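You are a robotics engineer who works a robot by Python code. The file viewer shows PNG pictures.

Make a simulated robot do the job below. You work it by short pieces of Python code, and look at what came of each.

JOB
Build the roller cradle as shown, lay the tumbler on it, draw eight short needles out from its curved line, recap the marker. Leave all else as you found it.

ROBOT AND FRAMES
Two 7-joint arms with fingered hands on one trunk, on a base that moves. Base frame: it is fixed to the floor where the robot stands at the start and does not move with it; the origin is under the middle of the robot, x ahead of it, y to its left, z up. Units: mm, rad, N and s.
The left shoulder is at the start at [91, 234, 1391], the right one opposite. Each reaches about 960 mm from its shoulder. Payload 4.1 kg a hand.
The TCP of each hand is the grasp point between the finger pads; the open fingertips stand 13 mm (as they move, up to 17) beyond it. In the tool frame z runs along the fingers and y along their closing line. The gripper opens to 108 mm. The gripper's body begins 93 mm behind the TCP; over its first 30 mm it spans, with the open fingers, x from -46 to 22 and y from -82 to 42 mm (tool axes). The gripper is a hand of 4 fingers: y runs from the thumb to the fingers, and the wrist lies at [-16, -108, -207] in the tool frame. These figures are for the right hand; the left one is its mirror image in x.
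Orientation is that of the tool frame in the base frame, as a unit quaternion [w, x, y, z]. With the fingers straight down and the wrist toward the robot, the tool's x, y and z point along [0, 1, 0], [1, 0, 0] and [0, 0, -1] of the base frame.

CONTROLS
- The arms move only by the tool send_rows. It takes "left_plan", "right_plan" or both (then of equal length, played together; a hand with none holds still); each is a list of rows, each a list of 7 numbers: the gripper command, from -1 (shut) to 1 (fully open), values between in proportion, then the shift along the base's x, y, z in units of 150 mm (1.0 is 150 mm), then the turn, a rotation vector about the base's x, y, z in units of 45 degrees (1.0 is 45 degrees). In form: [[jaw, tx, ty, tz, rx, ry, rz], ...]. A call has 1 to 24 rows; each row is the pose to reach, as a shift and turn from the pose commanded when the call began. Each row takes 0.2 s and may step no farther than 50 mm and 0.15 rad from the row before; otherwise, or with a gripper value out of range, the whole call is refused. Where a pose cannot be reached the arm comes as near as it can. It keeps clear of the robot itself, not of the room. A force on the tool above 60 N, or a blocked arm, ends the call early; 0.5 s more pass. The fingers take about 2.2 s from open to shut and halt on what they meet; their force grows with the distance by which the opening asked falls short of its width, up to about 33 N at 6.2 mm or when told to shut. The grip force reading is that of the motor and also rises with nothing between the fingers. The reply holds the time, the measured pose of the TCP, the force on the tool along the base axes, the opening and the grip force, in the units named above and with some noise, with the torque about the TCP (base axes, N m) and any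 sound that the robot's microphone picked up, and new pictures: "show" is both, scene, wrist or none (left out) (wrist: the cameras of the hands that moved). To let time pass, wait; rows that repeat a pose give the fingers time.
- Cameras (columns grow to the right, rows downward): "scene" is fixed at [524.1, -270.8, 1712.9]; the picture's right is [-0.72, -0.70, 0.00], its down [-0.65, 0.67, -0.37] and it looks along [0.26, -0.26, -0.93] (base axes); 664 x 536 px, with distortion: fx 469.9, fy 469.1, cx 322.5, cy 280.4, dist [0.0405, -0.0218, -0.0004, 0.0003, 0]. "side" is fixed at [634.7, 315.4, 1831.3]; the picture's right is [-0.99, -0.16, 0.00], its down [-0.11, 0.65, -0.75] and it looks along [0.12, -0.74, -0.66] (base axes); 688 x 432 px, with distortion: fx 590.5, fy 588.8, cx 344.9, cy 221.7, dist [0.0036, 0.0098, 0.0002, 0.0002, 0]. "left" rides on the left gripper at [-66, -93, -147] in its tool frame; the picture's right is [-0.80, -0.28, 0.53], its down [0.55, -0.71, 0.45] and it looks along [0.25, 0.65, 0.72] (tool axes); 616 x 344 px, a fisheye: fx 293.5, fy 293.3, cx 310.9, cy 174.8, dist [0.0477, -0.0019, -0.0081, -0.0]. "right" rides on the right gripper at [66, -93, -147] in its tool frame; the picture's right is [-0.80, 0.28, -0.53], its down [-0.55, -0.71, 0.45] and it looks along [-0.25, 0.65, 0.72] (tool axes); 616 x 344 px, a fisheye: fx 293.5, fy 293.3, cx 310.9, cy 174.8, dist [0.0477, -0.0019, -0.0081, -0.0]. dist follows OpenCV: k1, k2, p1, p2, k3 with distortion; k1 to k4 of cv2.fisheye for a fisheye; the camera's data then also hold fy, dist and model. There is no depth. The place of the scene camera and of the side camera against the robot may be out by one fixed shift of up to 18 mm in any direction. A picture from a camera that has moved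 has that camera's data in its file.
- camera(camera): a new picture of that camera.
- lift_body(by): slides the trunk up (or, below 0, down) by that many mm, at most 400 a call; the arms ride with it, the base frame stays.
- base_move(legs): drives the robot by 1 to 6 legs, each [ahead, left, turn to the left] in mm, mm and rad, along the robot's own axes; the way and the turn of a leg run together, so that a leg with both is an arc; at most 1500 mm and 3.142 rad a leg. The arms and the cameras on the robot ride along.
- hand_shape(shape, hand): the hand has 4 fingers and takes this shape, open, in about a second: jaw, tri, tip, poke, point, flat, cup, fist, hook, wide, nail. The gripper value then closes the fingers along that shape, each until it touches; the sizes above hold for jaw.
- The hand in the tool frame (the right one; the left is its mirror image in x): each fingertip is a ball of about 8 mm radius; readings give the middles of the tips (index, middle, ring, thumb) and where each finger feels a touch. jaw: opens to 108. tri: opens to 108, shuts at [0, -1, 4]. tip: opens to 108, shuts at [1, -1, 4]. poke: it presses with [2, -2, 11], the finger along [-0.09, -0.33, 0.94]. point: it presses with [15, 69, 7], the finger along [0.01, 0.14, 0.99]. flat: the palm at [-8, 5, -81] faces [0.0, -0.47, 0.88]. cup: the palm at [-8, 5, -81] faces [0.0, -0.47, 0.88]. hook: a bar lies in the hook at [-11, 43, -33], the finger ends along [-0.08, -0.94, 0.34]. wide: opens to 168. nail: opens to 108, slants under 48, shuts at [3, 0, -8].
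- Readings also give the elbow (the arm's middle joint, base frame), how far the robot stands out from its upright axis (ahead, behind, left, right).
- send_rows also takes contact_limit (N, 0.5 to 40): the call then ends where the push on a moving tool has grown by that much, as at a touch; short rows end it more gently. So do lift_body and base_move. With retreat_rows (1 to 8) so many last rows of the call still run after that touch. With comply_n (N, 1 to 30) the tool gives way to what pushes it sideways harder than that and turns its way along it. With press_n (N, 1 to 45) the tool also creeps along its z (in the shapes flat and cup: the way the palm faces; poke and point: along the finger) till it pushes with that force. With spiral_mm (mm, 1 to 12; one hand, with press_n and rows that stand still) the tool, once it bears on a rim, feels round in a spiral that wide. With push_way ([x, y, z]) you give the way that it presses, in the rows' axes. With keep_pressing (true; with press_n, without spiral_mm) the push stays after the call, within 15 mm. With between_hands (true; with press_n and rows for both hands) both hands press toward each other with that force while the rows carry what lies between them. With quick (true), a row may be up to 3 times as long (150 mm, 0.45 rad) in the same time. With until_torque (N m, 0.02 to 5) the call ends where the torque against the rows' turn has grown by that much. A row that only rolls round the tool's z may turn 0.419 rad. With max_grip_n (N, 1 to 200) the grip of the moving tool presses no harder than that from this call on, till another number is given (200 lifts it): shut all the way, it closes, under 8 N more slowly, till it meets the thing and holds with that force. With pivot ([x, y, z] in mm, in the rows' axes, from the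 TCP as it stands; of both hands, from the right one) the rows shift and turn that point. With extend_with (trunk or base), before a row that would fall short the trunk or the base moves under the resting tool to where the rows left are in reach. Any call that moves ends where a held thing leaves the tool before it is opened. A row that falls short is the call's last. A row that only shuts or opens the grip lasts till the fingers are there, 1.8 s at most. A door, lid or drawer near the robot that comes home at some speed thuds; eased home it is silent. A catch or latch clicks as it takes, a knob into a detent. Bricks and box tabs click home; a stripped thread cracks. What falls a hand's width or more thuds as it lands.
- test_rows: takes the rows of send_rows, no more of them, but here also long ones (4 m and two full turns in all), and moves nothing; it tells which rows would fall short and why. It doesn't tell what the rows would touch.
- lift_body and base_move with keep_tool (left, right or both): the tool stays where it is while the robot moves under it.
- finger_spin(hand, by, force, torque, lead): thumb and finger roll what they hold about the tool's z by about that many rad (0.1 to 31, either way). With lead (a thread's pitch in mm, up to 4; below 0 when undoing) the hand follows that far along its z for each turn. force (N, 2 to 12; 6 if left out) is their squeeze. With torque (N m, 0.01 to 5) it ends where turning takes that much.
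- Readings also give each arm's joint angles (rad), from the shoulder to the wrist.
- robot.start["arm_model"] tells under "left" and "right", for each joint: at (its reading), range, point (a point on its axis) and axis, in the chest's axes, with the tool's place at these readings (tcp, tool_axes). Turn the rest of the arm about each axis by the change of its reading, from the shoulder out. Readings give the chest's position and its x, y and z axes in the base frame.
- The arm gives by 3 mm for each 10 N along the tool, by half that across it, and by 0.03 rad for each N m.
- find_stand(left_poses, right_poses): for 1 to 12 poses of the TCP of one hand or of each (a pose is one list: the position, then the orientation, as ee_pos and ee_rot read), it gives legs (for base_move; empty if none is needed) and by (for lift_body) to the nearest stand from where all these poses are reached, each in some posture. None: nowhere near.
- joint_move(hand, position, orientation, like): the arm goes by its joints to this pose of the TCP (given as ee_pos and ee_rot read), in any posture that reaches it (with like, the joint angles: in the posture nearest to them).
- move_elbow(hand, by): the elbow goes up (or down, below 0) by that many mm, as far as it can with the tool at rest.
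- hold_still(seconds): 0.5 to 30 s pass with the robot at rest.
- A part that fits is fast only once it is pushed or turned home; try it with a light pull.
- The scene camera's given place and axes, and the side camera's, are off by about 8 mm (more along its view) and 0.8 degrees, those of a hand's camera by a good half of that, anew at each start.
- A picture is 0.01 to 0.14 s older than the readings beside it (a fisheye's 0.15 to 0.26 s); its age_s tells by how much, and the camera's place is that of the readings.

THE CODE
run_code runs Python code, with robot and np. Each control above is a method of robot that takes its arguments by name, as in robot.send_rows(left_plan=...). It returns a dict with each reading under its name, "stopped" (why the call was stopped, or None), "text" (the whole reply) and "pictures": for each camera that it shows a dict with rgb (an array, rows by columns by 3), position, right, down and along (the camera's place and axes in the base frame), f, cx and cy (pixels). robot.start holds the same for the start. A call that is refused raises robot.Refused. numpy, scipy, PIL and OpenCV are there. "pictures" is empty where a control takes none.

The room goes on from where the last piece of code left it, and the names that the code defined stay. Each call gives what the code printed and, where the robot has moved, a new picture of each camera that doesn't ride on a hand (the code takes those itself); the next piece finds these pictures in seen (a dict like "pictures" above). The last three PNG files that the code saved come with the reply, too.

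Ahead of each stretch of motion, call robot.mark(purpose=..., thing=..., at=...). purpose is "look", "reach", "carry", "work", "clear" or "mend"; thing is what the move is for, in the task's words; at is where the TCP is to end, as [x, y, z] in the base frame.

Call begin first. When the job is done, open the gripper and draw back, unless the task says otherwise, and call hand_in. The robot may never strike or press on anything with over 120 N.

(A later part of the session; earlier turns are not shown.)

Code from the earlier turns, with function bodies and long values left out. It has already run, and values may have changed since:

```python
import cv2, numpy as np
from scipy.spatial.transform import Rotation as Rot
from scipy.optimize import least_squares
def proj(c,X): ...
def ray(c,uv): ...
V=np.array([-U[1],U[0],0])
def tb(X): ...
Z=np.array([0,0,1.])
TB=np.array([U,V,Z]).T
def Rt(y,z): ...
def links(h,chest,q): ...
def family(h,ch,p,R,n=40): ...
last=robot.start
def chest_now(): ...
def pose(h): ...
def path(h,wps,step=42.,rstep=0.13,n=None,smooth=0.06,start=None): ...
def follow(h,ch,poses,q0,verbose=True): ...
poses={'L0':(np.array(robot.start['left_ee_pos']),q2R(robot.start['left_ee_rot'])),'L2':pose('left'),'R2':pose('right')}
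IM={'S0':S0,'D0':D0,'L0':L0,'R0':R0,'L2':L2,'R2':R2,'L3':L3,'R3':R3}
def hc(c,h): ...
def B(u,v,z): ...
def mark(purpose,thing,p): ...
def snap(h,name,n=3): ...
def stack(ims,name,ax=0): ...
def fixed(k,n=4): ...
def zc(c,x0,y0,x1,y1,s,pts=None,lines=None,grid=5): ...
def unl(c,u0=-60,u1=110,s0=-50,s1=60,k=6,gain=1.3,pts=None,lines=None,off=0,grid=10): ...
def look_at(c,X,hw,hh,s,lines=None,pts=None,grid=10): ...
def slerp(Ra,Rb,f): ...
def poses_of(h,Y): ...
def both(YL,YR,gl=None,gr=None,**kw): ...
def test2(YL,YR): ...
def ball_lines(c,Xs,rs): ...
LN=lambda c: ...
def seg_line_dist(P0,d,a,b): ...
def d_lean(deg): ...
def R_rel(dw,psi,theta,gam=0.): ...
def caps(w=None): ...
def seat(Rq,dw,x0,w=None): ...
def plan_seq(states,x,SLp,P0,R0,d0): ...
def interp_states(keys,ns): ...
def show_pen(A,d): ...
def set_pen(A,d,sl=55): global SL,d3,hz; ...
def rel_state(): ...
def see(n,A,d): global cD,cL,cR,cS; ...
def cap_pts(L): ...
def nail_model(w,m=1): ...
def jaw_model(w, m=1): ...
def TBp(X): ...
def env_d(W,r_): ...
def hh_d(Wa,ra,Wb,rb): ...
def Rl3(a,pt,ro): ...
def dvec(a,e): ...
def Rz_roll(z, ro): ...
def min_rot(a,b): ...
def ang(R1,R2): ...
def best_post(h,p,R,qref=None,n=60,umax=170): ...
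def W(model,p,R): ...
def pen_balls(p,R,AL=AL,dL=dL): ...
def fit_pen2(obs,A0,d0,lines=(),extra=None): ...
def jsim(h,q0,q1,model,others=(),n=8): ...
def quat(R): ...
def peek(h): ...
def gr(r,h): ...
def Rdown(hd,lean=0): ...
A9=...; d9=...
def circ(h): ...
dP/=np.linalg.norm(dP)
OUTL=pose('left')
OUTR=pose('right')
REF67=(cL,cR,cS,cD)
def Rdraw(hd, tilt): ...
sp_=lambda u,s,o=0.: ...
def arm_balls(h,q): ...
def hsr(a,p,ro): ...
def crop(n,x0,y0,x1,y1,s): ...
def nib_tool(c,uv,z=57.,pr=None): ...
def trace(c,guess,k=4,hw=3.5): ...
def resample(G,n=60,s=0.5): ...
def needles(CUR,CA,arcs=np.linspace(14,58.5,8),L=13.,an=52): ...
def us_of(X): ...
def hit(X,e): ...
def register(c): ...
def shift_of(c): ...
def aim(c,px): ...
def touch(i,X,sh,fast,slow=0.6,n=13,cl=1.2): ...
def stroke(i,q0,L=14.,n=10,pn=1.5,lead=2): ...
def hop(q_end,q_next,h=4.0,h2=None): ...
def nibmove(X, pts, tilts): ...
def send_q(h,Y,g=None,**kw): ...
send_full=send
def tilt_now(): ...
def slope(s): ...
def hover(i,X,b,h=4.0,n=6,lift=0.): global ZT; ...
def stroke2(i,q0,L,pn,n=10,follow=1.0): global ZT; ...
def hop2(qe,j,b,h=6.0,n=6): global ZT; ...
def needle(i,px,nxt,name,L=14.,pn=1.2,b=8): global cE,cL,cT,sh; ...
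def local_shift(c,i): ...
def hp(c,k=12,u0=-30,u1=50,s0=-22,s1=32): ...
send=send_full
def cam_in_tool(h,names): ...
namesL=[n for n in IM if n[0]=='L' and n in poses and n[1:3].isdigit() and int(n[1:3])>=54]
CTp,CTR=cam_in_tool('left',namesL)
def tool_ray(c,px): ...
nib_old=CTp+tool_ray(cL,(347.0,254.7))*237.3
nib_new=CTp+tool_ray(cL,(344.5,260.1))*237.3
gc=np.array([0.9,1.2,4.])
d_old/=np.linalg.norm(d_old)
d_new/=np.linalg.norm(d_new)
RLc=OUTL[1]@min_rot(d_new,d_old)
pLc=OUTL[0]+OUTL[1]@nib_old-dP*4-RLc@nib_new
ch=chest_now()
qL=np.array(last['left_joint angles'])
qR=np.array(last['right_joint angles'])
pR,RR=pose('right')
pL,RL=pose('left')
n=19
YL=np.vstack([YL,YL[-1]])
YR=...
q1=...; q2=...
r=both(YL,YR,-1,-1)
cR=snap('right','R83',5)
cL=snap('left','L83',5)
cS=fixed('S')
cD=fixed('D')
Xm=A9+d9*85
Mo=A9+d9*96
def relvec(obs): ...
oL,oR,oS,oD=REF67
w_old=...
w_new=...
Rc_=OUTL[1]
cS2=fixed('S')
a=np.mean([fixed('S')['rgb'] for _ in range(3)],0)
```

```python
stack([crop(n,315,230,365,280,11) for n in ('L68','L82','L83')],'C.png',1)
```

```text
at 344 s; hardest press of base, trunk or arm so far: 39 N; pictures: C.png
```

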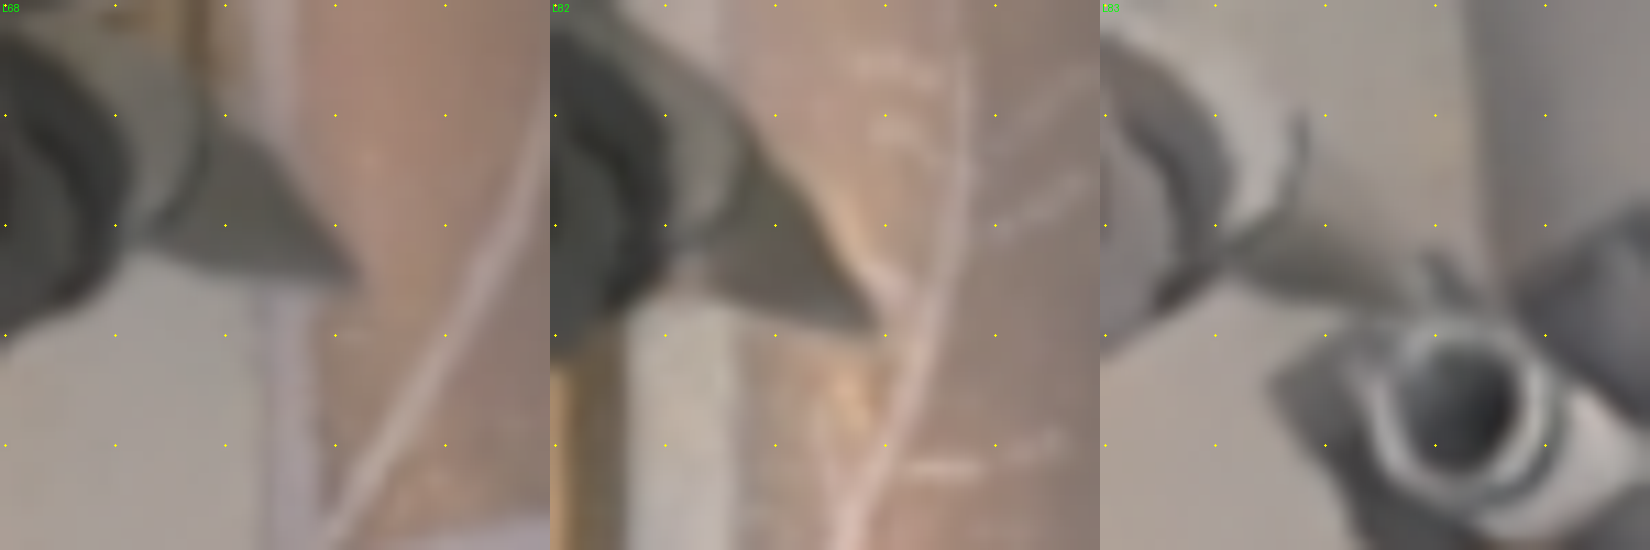

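```python
dp=OUTL[1]@np.array([4.7,-1.7,0])+dP*9
mark('work','marker into its cap',pose('left')[0]+dp+dP*38)
r=send('left',np.array([np.r_[dp*t,0,0,0] for t in (0.2,0.6,0.9,1)]),-1)
cR=snap('right','R84',5); cL=snap('left','L84',5); cS=fixed('S'); cD=fixed('D')
stack([zc(cL,315,230,370,280,14,grid=5),zc(cR,248,218,303,268,14,grid=5)],'L.png',1)
stack([look_at(cS,Xm,30,20,14,grid=5),look_at(cD,Xm,30,20,14,grid=5)],'B.png',1)
```

```text
t 345.1 stopped: None
  left tcp [-153.3  114.5 1079.1] y [ 0.015  0.946 -0.323] z [ 0.976 -0.084 -0.201] F [-0.1  0.1  0. ] M [-0.02 -0.01 -0.01] w 3.1 gf 7.3 el [-673. -100. 1091.] q [0.13, 1.01, -0.65, 2.35, 0.1, -0.6, 2.52]
   ['left_touch: [[-4.2, 5.2, 4.3], [5.6, 5.6, 4.0], -, [0.8, -4.9, 3.2]]', 'right_touch: [[4.1, 6.8, 5.0], [-5.8, 4.4, 4.0], -, [-0.6, -4.7, 3.9]]', "left joints allow a turn about the tool's z of: [6.283, -2.618]", 'hardest press of base, trunk or arm so far: 39 N', 'stops so far: 3']
at 345 s; hardest press of base, trunk or arm so far: 39 N; pictures: scene, side, L.png, B.png
```

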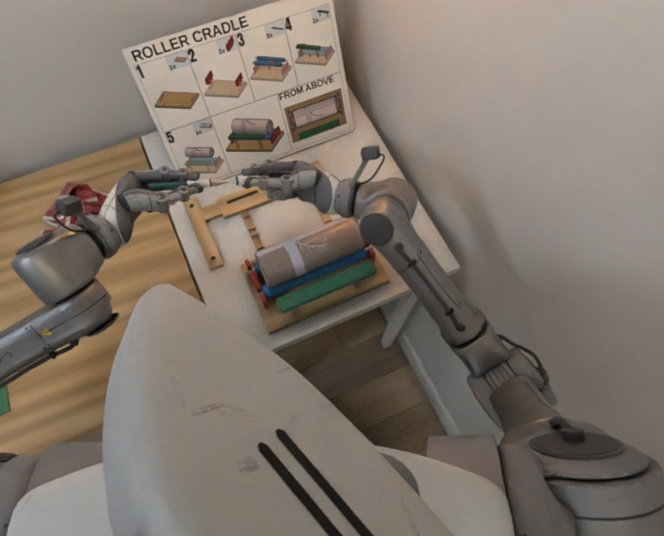

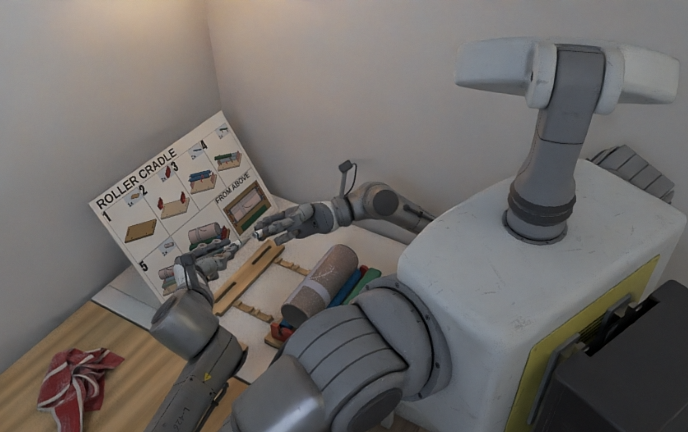

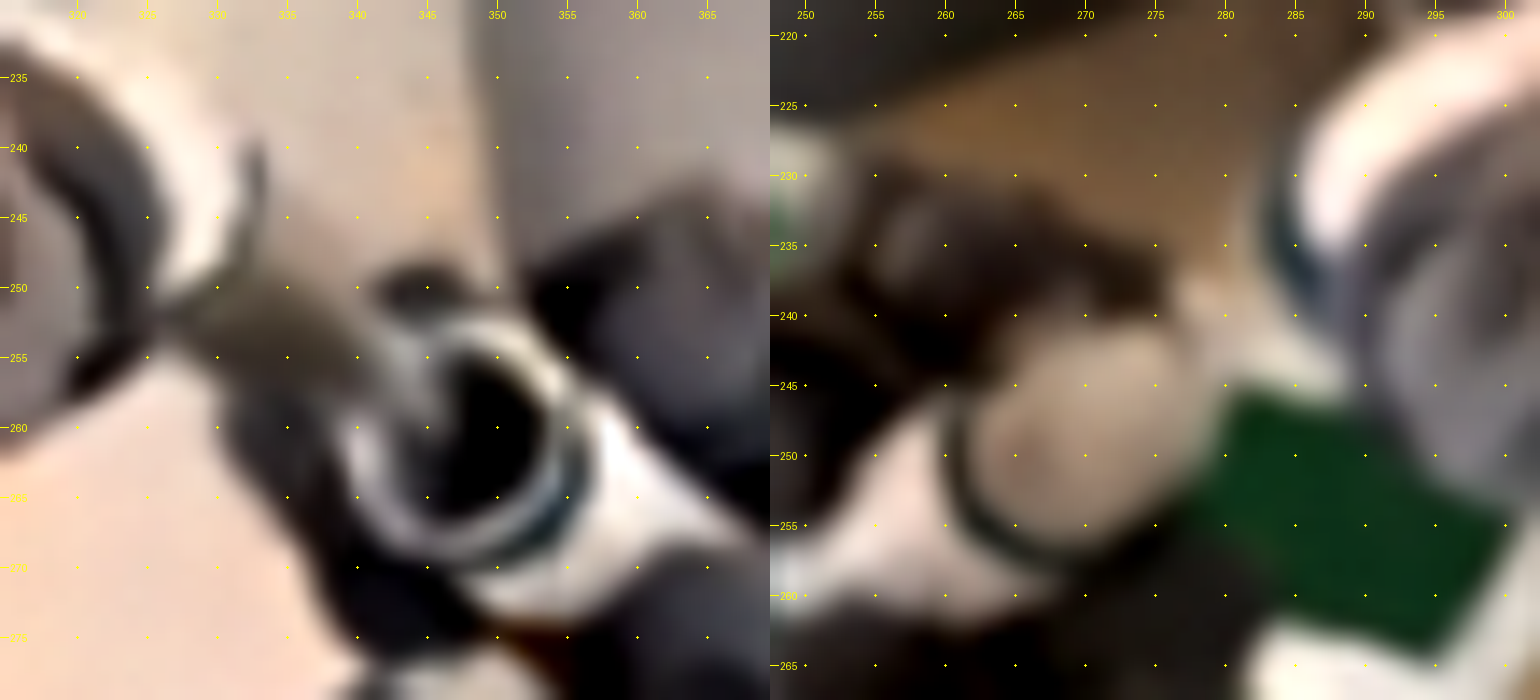

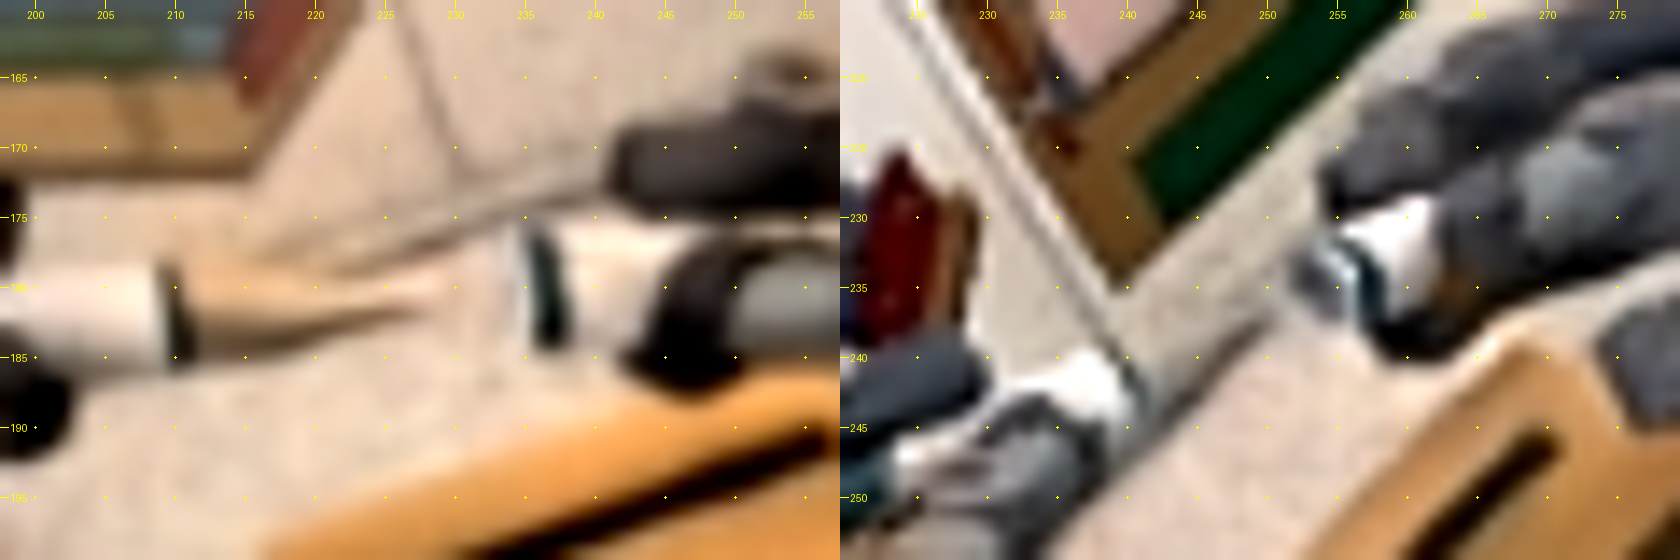

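```python
p0=pose('left')[0]
Y=np.array([np.r_[dP*s,0,0,0] for s in np.r_[2,5,8,11,14,17,19.5,22,24.5,27,29.5,32]])
r=send('left',Y,-1,contact_limit=3); print('went',(pose('left')[0]-p0)@dP,r.get('heard')); gr(r,'left'); gr(r,'right')
cR=snap('right','R85',3); cL=snap('left','L85',3); cS=fixed('S'); cD=fixed('D')
stack([zc(cL,305,222,360,272,14,grid=5),zc(cR,255,212,310,262,14,grid=5)],'L.png',1)
stack([look_at(cS,Xm,30,20,14,grid=5),look_at(cD,Xm,30,20,14,grid=5)],'B.png',1)
```

```text
t 348.1 stopped: stopped in row 12 (left hand): the force on the tool changed by as much as was asked; the commanded pose now lies on the row's line, as far along as the tool got
  left tcp [-127.5  108.9 1071.8] y [ 0.015  0.946 -0.323] z [ 0.976 -0.084 -0.201] F [-0.8  0.5  0.2] M [-0.    0.01  0.04] w 3.1 gf 7.4 el [-648.  -98. 1069.] q [0.17, 0.93, -0.69, 2.33, 0.08, -0.66, 2.5]
   ['left_touch: [[-4.6, 5.2, 3.9], [6.2, 5.2, 4.4], -, [0.5, -5.3, 2.6]]', 'right_touch: [[4.2, 6.3, 4.4], [-5.7, 5.2, 4.6], -, [-0.9, -4.5, 4.4]]', "left joints allow a turn about the tool's z of: [6.283, -1.222]", 'hardest press of base, trunk or arm so far: 39 N', 'stops so far: 3', "stopped in row 12 (left hand): the force on the tool changed by as much as was asked; the commanded pose now lies on the row's line, as far along as the tool got"]
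went 27.42037967467532 None
348.1 left w 3.1 gf 7.4 [[-10.2, 7.2, 4.5], [9.9, 7.8, 4.5], [27.0, -3.9, -71.1], [-0.7, -9.6, 3.2]] [[-4.6, 5.2, 3.9], [6.2, 5.2, 4.4], None, [0.5, -5.3, 2.6]]
348.1 right w 4.5 gf 10.1 [[10.4, 9.1, 3.6], [-10.2, 8.4, 4.4], [-26.8, -4.9, -70.8], [1.2, -10.8, 3.6]] [[4.2, 6.3, 4.4], [-5.7, 5.2, 4.6], None, [-0.9, -4.5, 4.4]]
at 348 s; hardest press of base, trunk or arm so far: 39 N; pictures: scene, side, L.png, B.png
```

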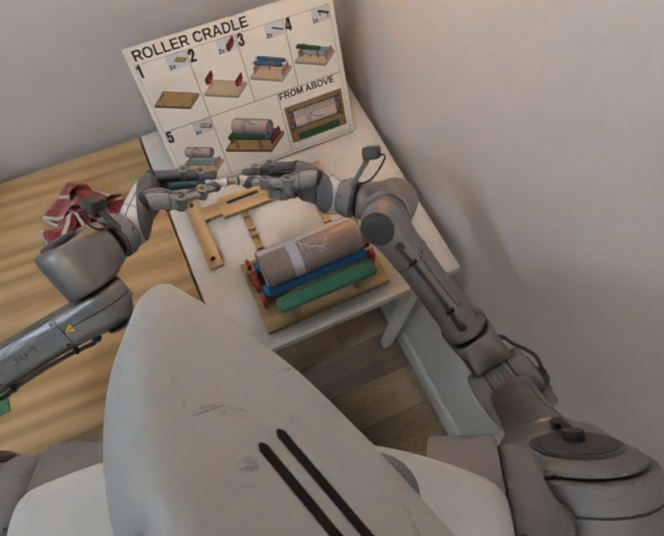

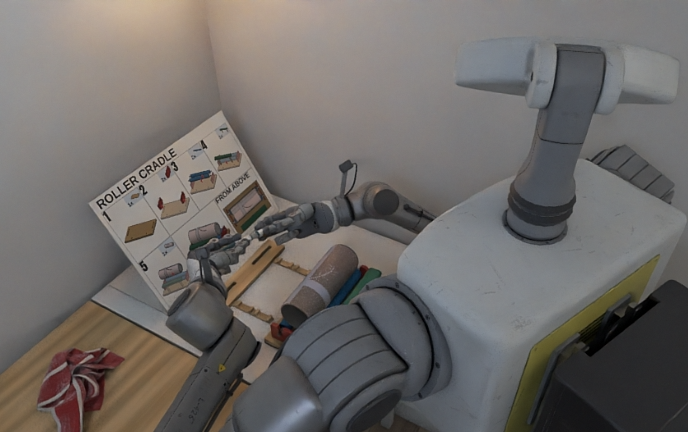

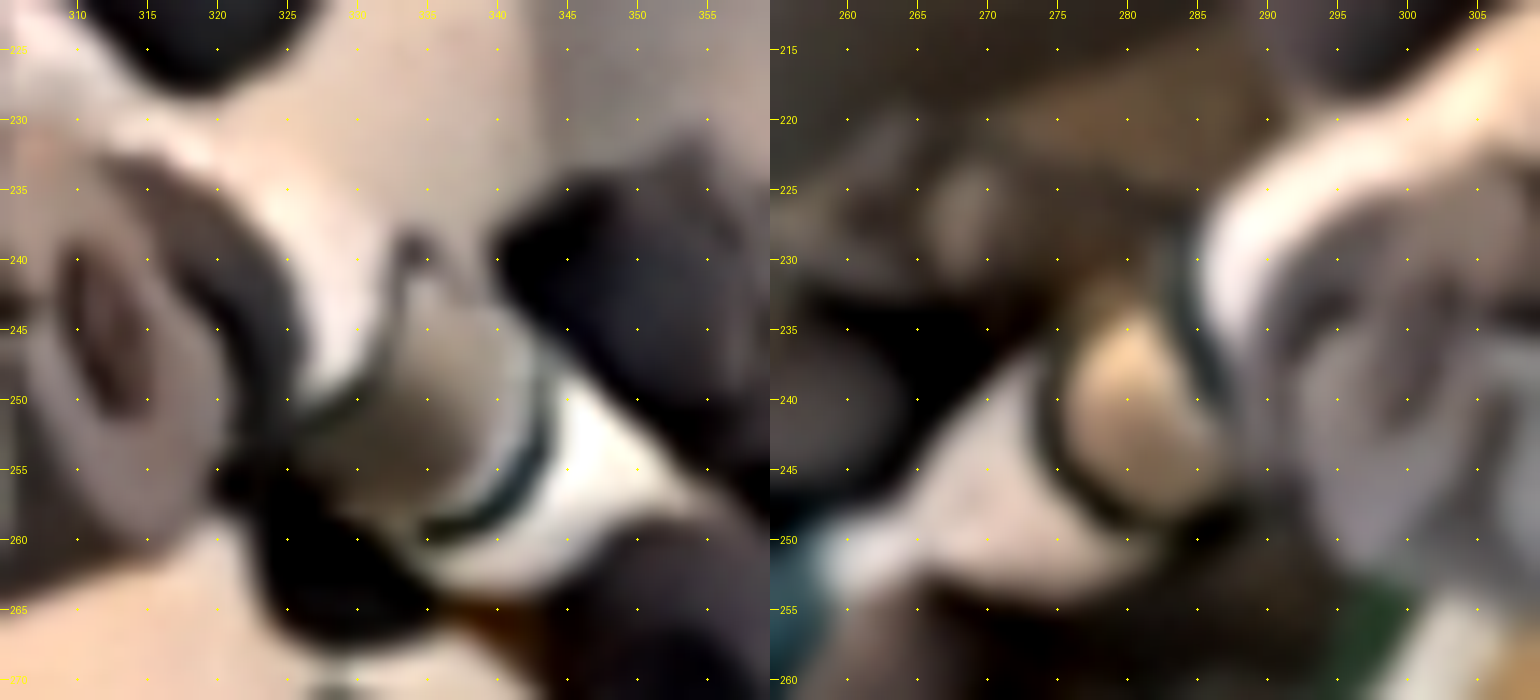

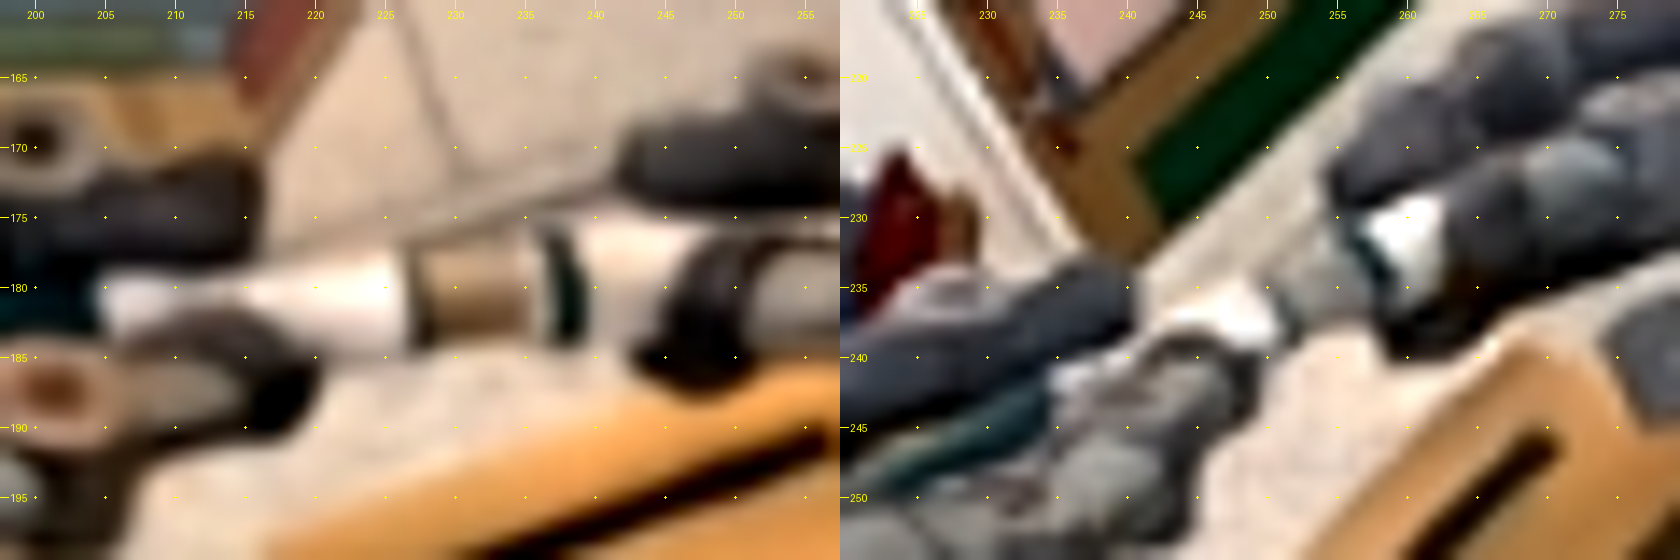

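```python
p0=pose('left')[0]
Y=np.array([np.r_[dP*s,0,0,0] for s in np.r_[0,0,np.arange(1,19)*1.25]])
r=send('left',Y,-1,contact_limit=10,max_grip_n=11); print('went',(pose('left')[0]-p0)@dP,r.get('heard'),'F',np.array(r['left_force'])@dP,np.array(r['right_force'])@dP); gr(r,'left'); gr(r,'right')
cR=snap('right','R86',3); cL=snap('left','L86',3); cS=fixed('S'); cD=fixed('D')
stack([zc(cL,300,215,360,270,13,grid=5),zc(cR,265,200,325,255,13,grid=5)],'L.png',1)
stack([look_at(cS,Xm,30,20,14,grid=5),look_at(cD,Xm,30,20,14,grid=5)],'B.png',1)
```

```text
t 352.8 stopped: stopped in row 20 (left hand): the force on the tool changed by as much as was asked; the commanded pose now lies on the row's line, as far along as the tool got
  left tcp [-111.5  105.2 1066.4] y [ 0.013  0.946 -0.325] z [ 0.976 -0.082 -0.201] F [-1.9  1.7 -0.7] M [-0.    0.09  0.06] w 2.8 gf 10.7 el [-630.  -96. 1060.] q [0.19, 0.87, -0.71, 2.32, 0.06, -0.7, 2.48]
   ['left_touch: [[-5.7, 5.9, 3.8], [4.9, 5.2, 7.9], -, [-0.5, -4.9, 3.0]]', 'right_touch: [[5.0, 4.9, 3.5], [-6.1, 4.0, 7.7], -, [-0.8, -6.1, 2.9]]', "left joints allow a turn about the tool's z of: [6.283, -1.396]", 'heard: snap', 'hardest press of base, trunk or arm so far: 39 N', 'stops so far: 3', "stopped in row 20 (left hand): the force on the tool changed by as much as was asked; the commanded pose now lies on the row's line, as far along as the tool got"]
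went 17.21595616193729 snap F -1.9530229718456082 2.746749512370434
352.8 left w 2.8 gf 10.7 [[-10.4, 7.0, 4.0], [9.6, 8.3, 4.7], [27.0, -3.9, -71.1], [-1.2, -10.3, 2.9]] [[-5.7, 5.9, 3.8], [4.9, 5.2, 7.9], None, [-0.5, -4.9, 3.0]]
352.8 right w 4.6 gf 10.1 [[9.6, 8.2, 3.4], [-10.2, 8.4, 4.4], [-26.8, -4.9, -70.8], [1.3, -12.8, 3.5]] [[5.0, 4.9, 3.5], [-6.1, 4.0, 7.7], None, [-0.8, -6.1, 2.9]]
at 353 s; hardest press of base, trunk or arm so far: 39 N; pictures: scene, side, L.png, B.png
```

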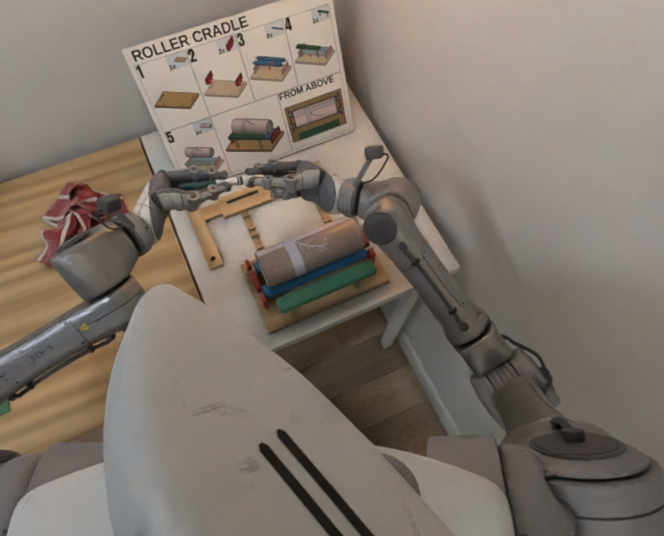

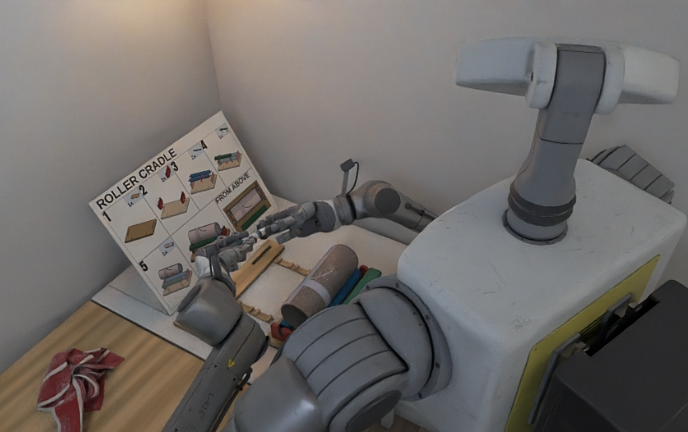

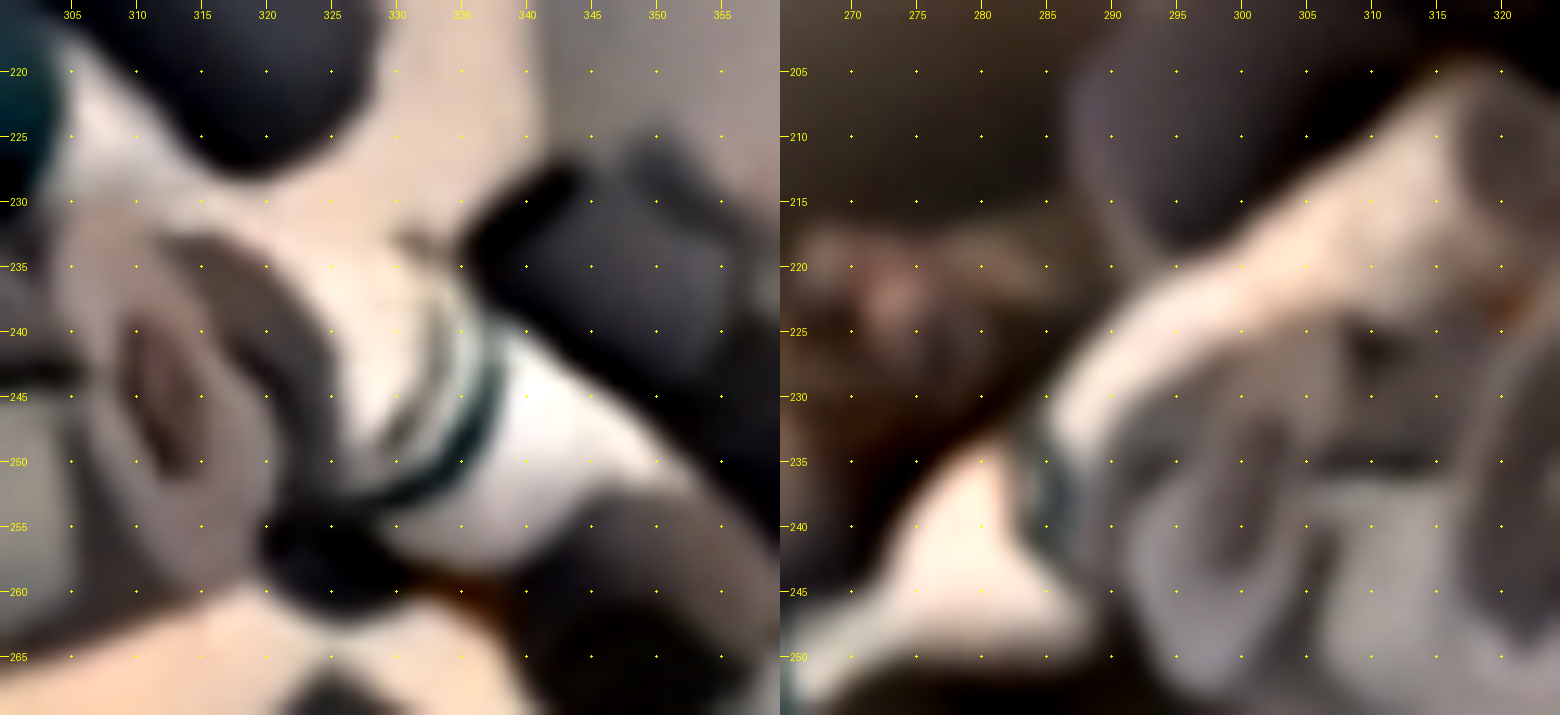

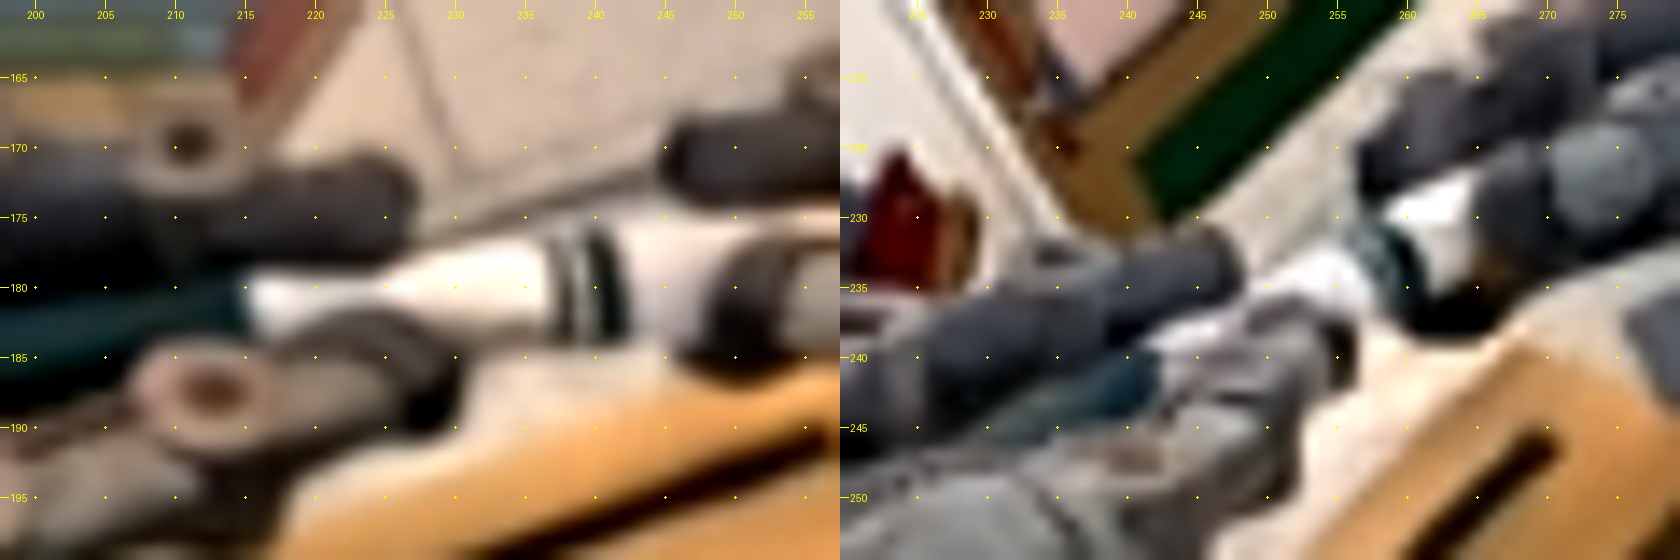

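```python
p0=pose('left')[0]
Y=np.array([np.r_[-dP*s+TB@np.array([0,1.0,-0.4])*min(1,s/2),0,0,0] for s in np.r_[1,2,2.8,3.5,4.2,4.9,5.6,5.6,5.6]])
r=send('left',Y,-1,contact_limit=4,max_grip_n=8); print('went',(pose('left')[0]-p0)@dP,r.get('heard'),'F',np.array(r['left_force'])@dP,np.array(r['right_force'])@dP, r.get('left_mean force')); gr(r,'left'); gr(r,'right')
cR=snap('right','R87',3); cL=snap('left','L87',3); cS=fixed('S'); cD=fixed('D')
stack([zc(cL,300,215,360,270,13,grid=5),zc(cR,265,200,325,255,13,grid=5)],'L.png',1)
stack([look_at(cS,Xm,30,20,14,grid=5),look_at(cD,Xm,30,20,14,grid=5)],'B.png',1)
```

```text
t 355.1 stopped: stopped in row 9 (left hand): the force on the tool changed by as much as was asked; the commanded pose now lies on the row's line, as far along as the tool got
  left tcp [-115.5  107.  1066.8] y [ 0.015  0.946 -0.324] z [ 0.977 -0.084 -0.198] F [1.  0.2 0.1] M [ 0.01 -0.01  0.01] w 0.8 gf 8.1 el [-635.  -93. 1060.] q [0.18, 0.88, -0.7, 2.32, 0.07, -0.68, 2.48]
   ['left_mean force: [-1.95, -2.68, -0.37]', 'left_touch: [[-4.8, 5.0, 4.3], [6.2, 5.0, 5.7], -, [-0.2, -4.6, 3.8]]', 'right_mean force: [1.53, 3.59, 0.13]', 'right_touch: [[4.9, 5.0, 4.4], [-4.4, 4.3, 7.6], -, [-1.2, -6.0, 3.4]]', "left joints allow a turn about the tool's z of: [6.283, -1.222]", 'hardest press of base, trunk or arm so far: 39 N', 'stops so far: 3', "stopped in row 9 (left hand): the force on the tool changed by as much as was asked; the commanded pose now lies on the row's line, as far along as the tool got"]
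went -4.207146625783293 None F 0.907948928625703 -2.0091306686395547 [-1.95, -2.68, -0.37]
355.1 left w 0.8 gf 8.1 [[-9.9, 6.7, 4.8], [9.9, 8.3, 5.5], [27.0, -3.9, -71.1], [-1.0, -10.6, 2.6]] [[-4.8, 5.0, 4.3], [6.2, 5.0, 5.7], None, [-0.2, -4.6, 3.8]]
355.1 right w 4.0 gf 9.4 [[10.2, 8.7, 3.9], [-9.5, 7.9, 3.1], [-26.8, -4.9, -70.8], [1.1, -11.0, 2.7]] [[4.9, 5.0, 4.4], [-4.4, 4.3, 7.6], None, [-1.2, -6.0, 3.4]]
at 355 s; hardest press of base, trunk or arm so far: 39 N; pictures: scene, side, L.png, B.png
```

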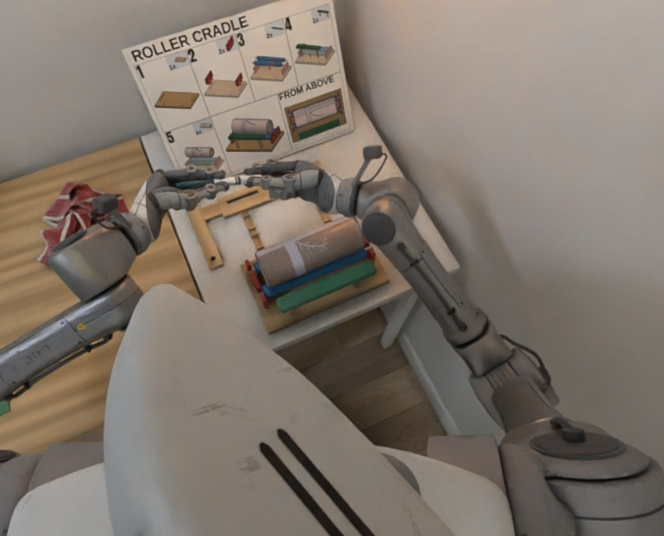

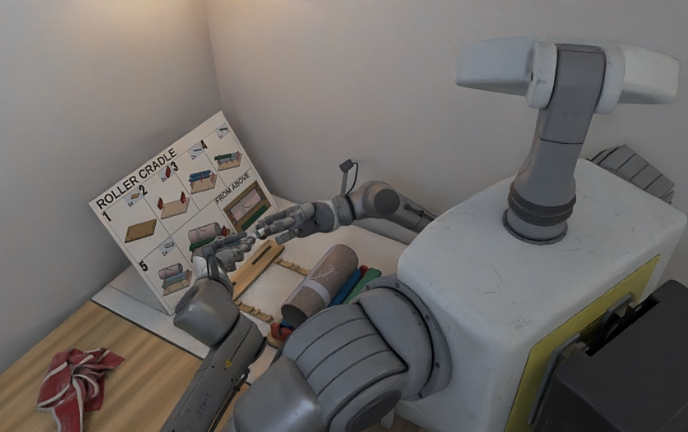

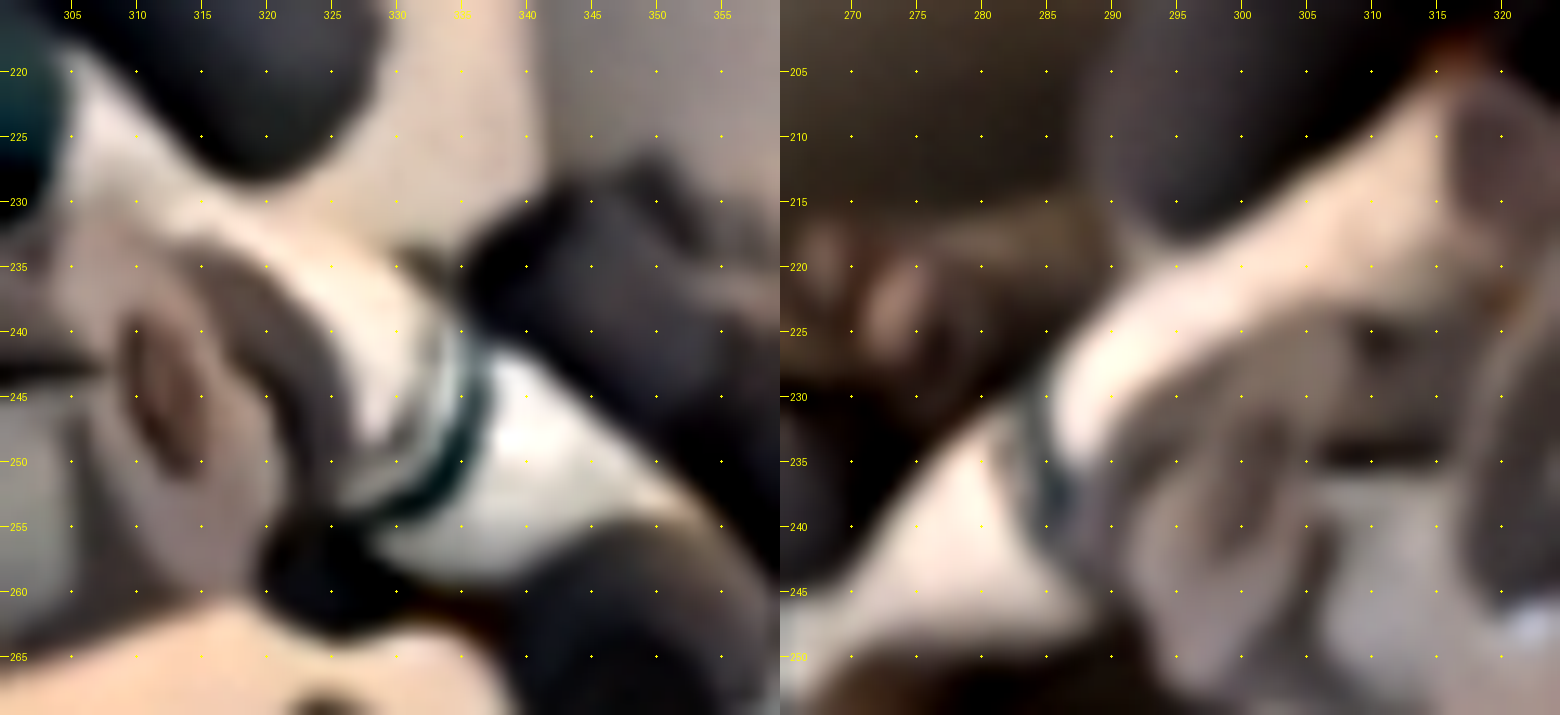

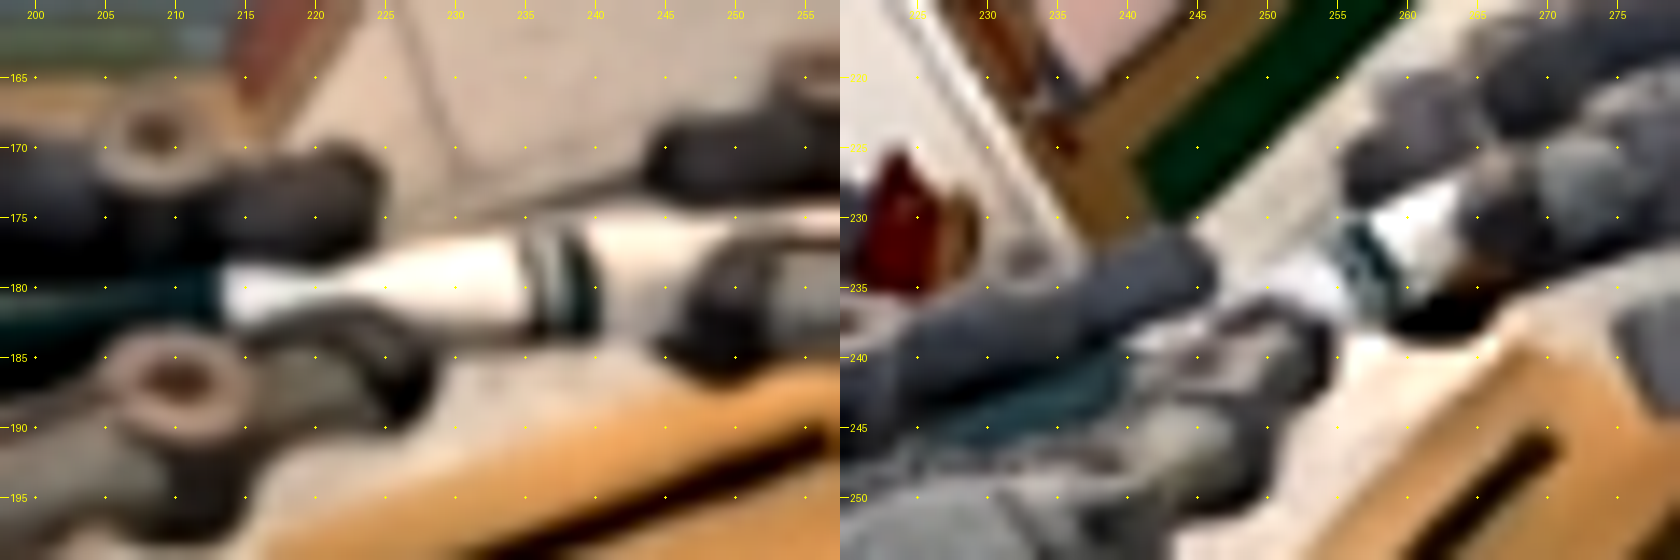

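```python
ch=chest_now(); qL=np.array(last['left_joint angles']); qR=np.array(last['right_joint angles'])
def Rput(phi,yaw=0,roll=0):
    # pen along +V (cap far); angle phi between tool z and pen; roll: lean about the pen
    f=np.radians(phi); R=Rt([1,0,0],[0,np.cos(f),-np.sin(f)])
    return Rot.from_rotvec(Z*np.radians(yaw)).as_matrix()@Rot.from_rotvec(V*np.radians(roll)).as_matrix()@R
PIN=np.array([-1.8,1.2,-7.5])
for phi in (55,65,75):
  for uu,roll in ((246,0),(240,-8)):
    R=Rput(phi,0,roll); p=B(uu,29,809)-R@PIN; w=W(nail_model(30),p,R)
    T=TBp(w[0]); cr=(np.linalg.norm(np.maximum(np.maximum(np.array([-135,-90,800])-T,T-np.array([135,90,860])),0),axis=1)-w[1]).min()
    print('phi',phi,'u',uu,'roll',roll,'z',(TB.T@R[:,2]).round(2),'env',np.round(env_d(*w),1),'cradle',round(cr))
    for dz in (0,-100,-180):
        chh=(ch[0]+Z*dz,ch[1]); Q,el,mar=family('left',chh,p,R,n=50)
        ok=(mar>0.05) if len(Q) else []
        if len(Q) and ok.any():
            i=np.argmax(mar-0.1*np.abs(Q[:,4])); print('    dz',dz,Q[i].round(2),el[i].round(),mar[i].round(2))
        else: print('    dz',dz,'none')
```

```text
phi 55 u 246 roll 0 z [ 0.    0.57 -0.82] env [44.  31.7 -1.   4.2] cradle 9
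    dz 0 [ 1.07 -0.09 -1.74  0.98  0.15 -0.78  0.76] [-178.  -43. 1106.] 0.31
    dz -100 [ 1.21  0.02 -1.63  1.29  0.28 -0.98  0.67] [-186.    3. 1057.] 0.42
    dz -180 [ 1.41  0.1  -1.65  1.47  0.45 -1.04  0.75] [-180.   33. 1055.] 0.5
phi 55 u 240 roll -8 z [ 0.11  0.57 -0.81] env [22.5 15.6 -2.6 13.9] cradle -6
    dz 0 [ 1.03 -0.03 -1.75  1.03 -0.09 -0.73  0.99] [-202.  -32. 1094.] 0.37
    dz -100 [ 1.26  0.09 -1.77  1.36  0.11 -0.9   0.99] [-199.   23. 1075.] 0.49
    dz -180 [ 1.4   0.16 -1.71  1.53  0.25 -0.99  0.95] [-199.   46. 1053.] 0.56
phi 65 u 246 roll 0 z [ 0.    0.42 -0.91] env [39.1 30.3 -1.2  4.2] cradle 26
    dz 0 [ 1.1  -0.06 -1.69  1.01  0.35 -0.69  0.68] [-182.  -30. 1115.] 0.34
    dz -100 [ 1.31  0.07 -1.69  1.31  0.5  -0.83  0.75] [-185.   21. 1094.] 0.47
    dz -180 [ 1.43  0.14 -1.62  1.46  0.62 -0.93  0.73] [-188.   42. 1068.] 0.54
phi 65 u 240 roll -8 z [ 0.13  0.42 -0.9 ] env [13.6  8.6 -2.8 14.4] cradle 10
    dz 0 [ 1.09  0.01 -1.78  1.06  0.08 -0.59  1.02] [-204.  -12. 1115.] 0.41
    dz -100 [ 1.22  0.13 -1.67  1.37  0.25 -0.78  0.89] [-215.   30. 1068.] 0.53
    dz -180 [ 1.38  0.2  -1.65  1.53  0.39 -0.86  0.91] [-213.   55. 1054.] 0.6
phi 75 u 246 roll 0 z [ 0.    0.26 -0.97] env [37.1 38.9 -1.3  4.2] cradle 45
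    dz 0 [ 1.13 -0.04 -1.65  1.    0.61 -0.59  0.56] [-183.  -21. 1126.] 0.36
    dz -100 [ 1.28  0.09 -1.59  1.29  0.69 -0.77  0.6 ] [-194.   25. 1087.] 0.49
    dz -180 [ 1.5   0.17 -1.66  1.44  0.83 -0.77  0.72] [-190.   49. 1094.] 0.57
phi 75 u 240 roll -8 z [ 0.13  0.26 -0.96] env [ 9.3 13.  -3.  14.8] cradle 29
    dz 0 [ 1.23  0.03 -1.95  1.04  0.21 -0.38  1.24] [-191.    6. 1155.] 0.43
    dz -100 [ 1.36  0.16 -1.81  1.35  0.41 -0.56  1.06] [-207.   45. 1117.] 0.56
    dz -180 [ 1.53  0.24 -1.81  1.51  0.54 -0.6   1.08] [-207.   62. 1110.] 0.64
at 355 s; hardest press of base, trunk or arm so far: 39 N; pictures: none, as the robot has not moved
```

```python
def Rnail(d,phi,ro):
    Rz=Rz_roll(d,ro); return Rz@Rot.from_rotvec([0,-np.radians(phi),0]).as_matrix()
pR,RR=pose('right'); pL,RL=pose('left')
print((Rnail(d9,60,0).T@d9).round(2))
for M_,a,e in [((-100,90,1090),-15,28),((-90,60,1100),-20,33),((-90,80,1110),-22,38)]:
    d=dvec(a,e); M=B(*M_); print('==',M_,a,e)
    R1=Rz_roll(-d,38); p1=M+d*53; follow('right',ch,[('R',p1,R1)],qR); wr=W(jaw_model(5),p1,R1); print('      env',np.round(env_d(*wr)))
    for phi in (55,62):
      for ro in (-35,-20,-5):
        R2=Rnail(d,phi,ro); p2=M-R2@PIN; q=follow('left',ch,[(f'L phi{phi} ro{ro} hh{hh_d(*W(nail_model(36),p2,R2),*wr):.0f}',p2,R2)],qL)
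```

```text
[0.87 0.   0.5 ]
== (-100, 90, 1090) -15 28
  R 0.2 0.2 [ 0.22  0.28 -0.43  1.96  1.45 -0.7   1.46] el [ 150. -405.  952.] fore [  96.  -99. 1067.] wr [ 122.  -68. 1016.]
      env [ 54.  74. 159. 130.]
  L phi55 ro-35 hh31 0.0 0.0 [-0.12  0.24 -0.54  2.22 -0.32 -0.53  2.65] el [-492. -273.  931.] fore [-229. -103. 1039.] wr [-270.  -60. 1067.]
  L phi55 ro-20 hh32 0.0 0.0 [-0.11  0.29 -0.49  2.1  -0.2  -0.16  2.49] el [-509. -262.  935.] fore [-244.  -74. 1000.] wr [-284.  -29. 1026.]
  L phi55 ro-5 hh33 0.0 0.0 [-0.04  0.38 -0.5   1.96 -0.09  0.18  2.35] el [-528. -223.  945.] fore [-255.  -35.  967.] wr [-291.   13.  992.]
  L phi62 ro-35 hh26 0.0 0.0 [-0.18  0.1  -0.5   2.17 -0.38 -0.4   2.64] el [-451. -315.  925.] fore [-211. -110. 1026.] wr [-257.  -70. 1048.]
  L phi62 ro-20 hh27 0.0 0.0 [-0.15  0.17 -0.46  2.05 -0.22 -0.05  2.48] el [-475. -292.  927.] fore [-227.  -80.  987.] wr [-271.  -36. 1006.]
  L phi62 ro-5 hh29 0.0 0.0 [-0.06  0.29 -0.48  1.91 -0.07  0.28  2.35] el [-501. -242.  935.] fore [-239.  -40.  953.] wr [-278.    8.  973.]
== (-90, 60, 1100) -20 33
  R 0.0 0.0 [ 0.09  0.26 -0.42  2.07  1.43 -0.62  1.46] el [ 128. -451.  939.] fore [  86. -144. 1056.] wr [ 110. -114. 1004.]
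      env [ 51.  67. 147. 142.]
  L phi55 ro-35 hh31 0.0 0.0 [-0.08  0.34 -0.63  2.31 -0.29 -0.62  2.62] el [-521. -248.  939.] fore [-239. -120. 1057.] wr [-274.  -74. 1088.]
  L phi55 ro-20 hh32 0.0 0.0 [-0.08  0.4  -0.58  2.19 -0.18 -0.25  2.48] el [-542. -238.  947.] fore [-255.  -88. 1020.] wr [-288.  -40. 1049.]
  L phi55 ro-5 hh33 0.0 0.0 [-0.01  0.49 -0.59  2.05 -0.07  0.1   2.35] el [-559. -200.  960.] fore [-265.  -48.  988.] wr [-295.    2. 1017.]
  L phi62 ro-35 hh26 0.0 0.0 [-0.16  0.21 -0.59  2.26 -0.36 -0.5   2.62] el [-486. -294.  929.] fore [-222. -128. 1042.] wr [-263.  -85. 1068.]
  L phi62 ro-20 hh27 0.0 0.0 [-0.13  0.29 -0.54  2.14 -0.2  -0.14  2.47] el [-511. -272.  935.] fore [-239.  -95. 1005.] wr [-278.  -48. 1028.]
  L phi62 ro-5 hh29 0.0 0.0 [-0.04  0.4  -0.56  2.   -0.06  0.2   2.35] el [-534. -223.  947.] fore [-250.  -54.  972.] wr [-283.   -3.  996.]
== (-90, 80, 1110) -22 38
  R 0.0 0.0 [ 0.11  0.2  -0.41  2.01  1.5  -0.58  1.39] el [ 110. -436.  936.] fore [  78. -126. 1048.] wr [ 95. -97. 992.]
      env [ 49.  51. 135. 157.]
  L phi55 ro-35 hh31 0.0 0.0 [ 0.02  0.45 -0.62  2.32 -0.21 -0.7   2.62] el [-540. -194.  955.] fore [-248.  -93. 1074.] wr [-279.  -48. 1109.]
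  L phi55 ro-20 hh32 0.0 0.0 [ 0.01  0.52 -0.59  2.21 -0.11 -0.31  2.48] el [-564. -187.  966.] fore [-266.  -60. 1039.] wr [-295.  -12. 1072.]
  L phi55 ro-5 hh33 0.0 0.0 [ 0.08  0.61 -0.61  2.06 -0.01  0.04  2.36] el [-579. -153.  985.] fore [-278.  -18. 1009.] wr [-303.   32. 1042.]
  L phi62 ro-35 hh26 0.0 0.0 [-0.06  0.32 -0.58  2.27 -0.29 -0.59  2.62] el [-510. -239.  937.] fore [-233. -102. 1057.] wr [-271.  -58. 1088.]
  L phi62 ro-20 hh27 0.0 0.0 [-0.04  0.4  -0.55  2.16 -0.14 -0.21  2.48] el [-536. -222.  947.] fore [-252.  -67. 1022.] wr [-287.  -19. 1051.]
  L phi62 ro-5 hh29 0.0 0.0 [ 0.04  0.52 -0.58  2.02 -0.01  0.14  2.36] el [-557. -177.  966.] fore [-264.  -24.  992.] wr [-293.   27. 1020.]
at 355 s; hardest press of base, trunk or arm so far: 39 N; pictures: none, as the robot has not moved
```

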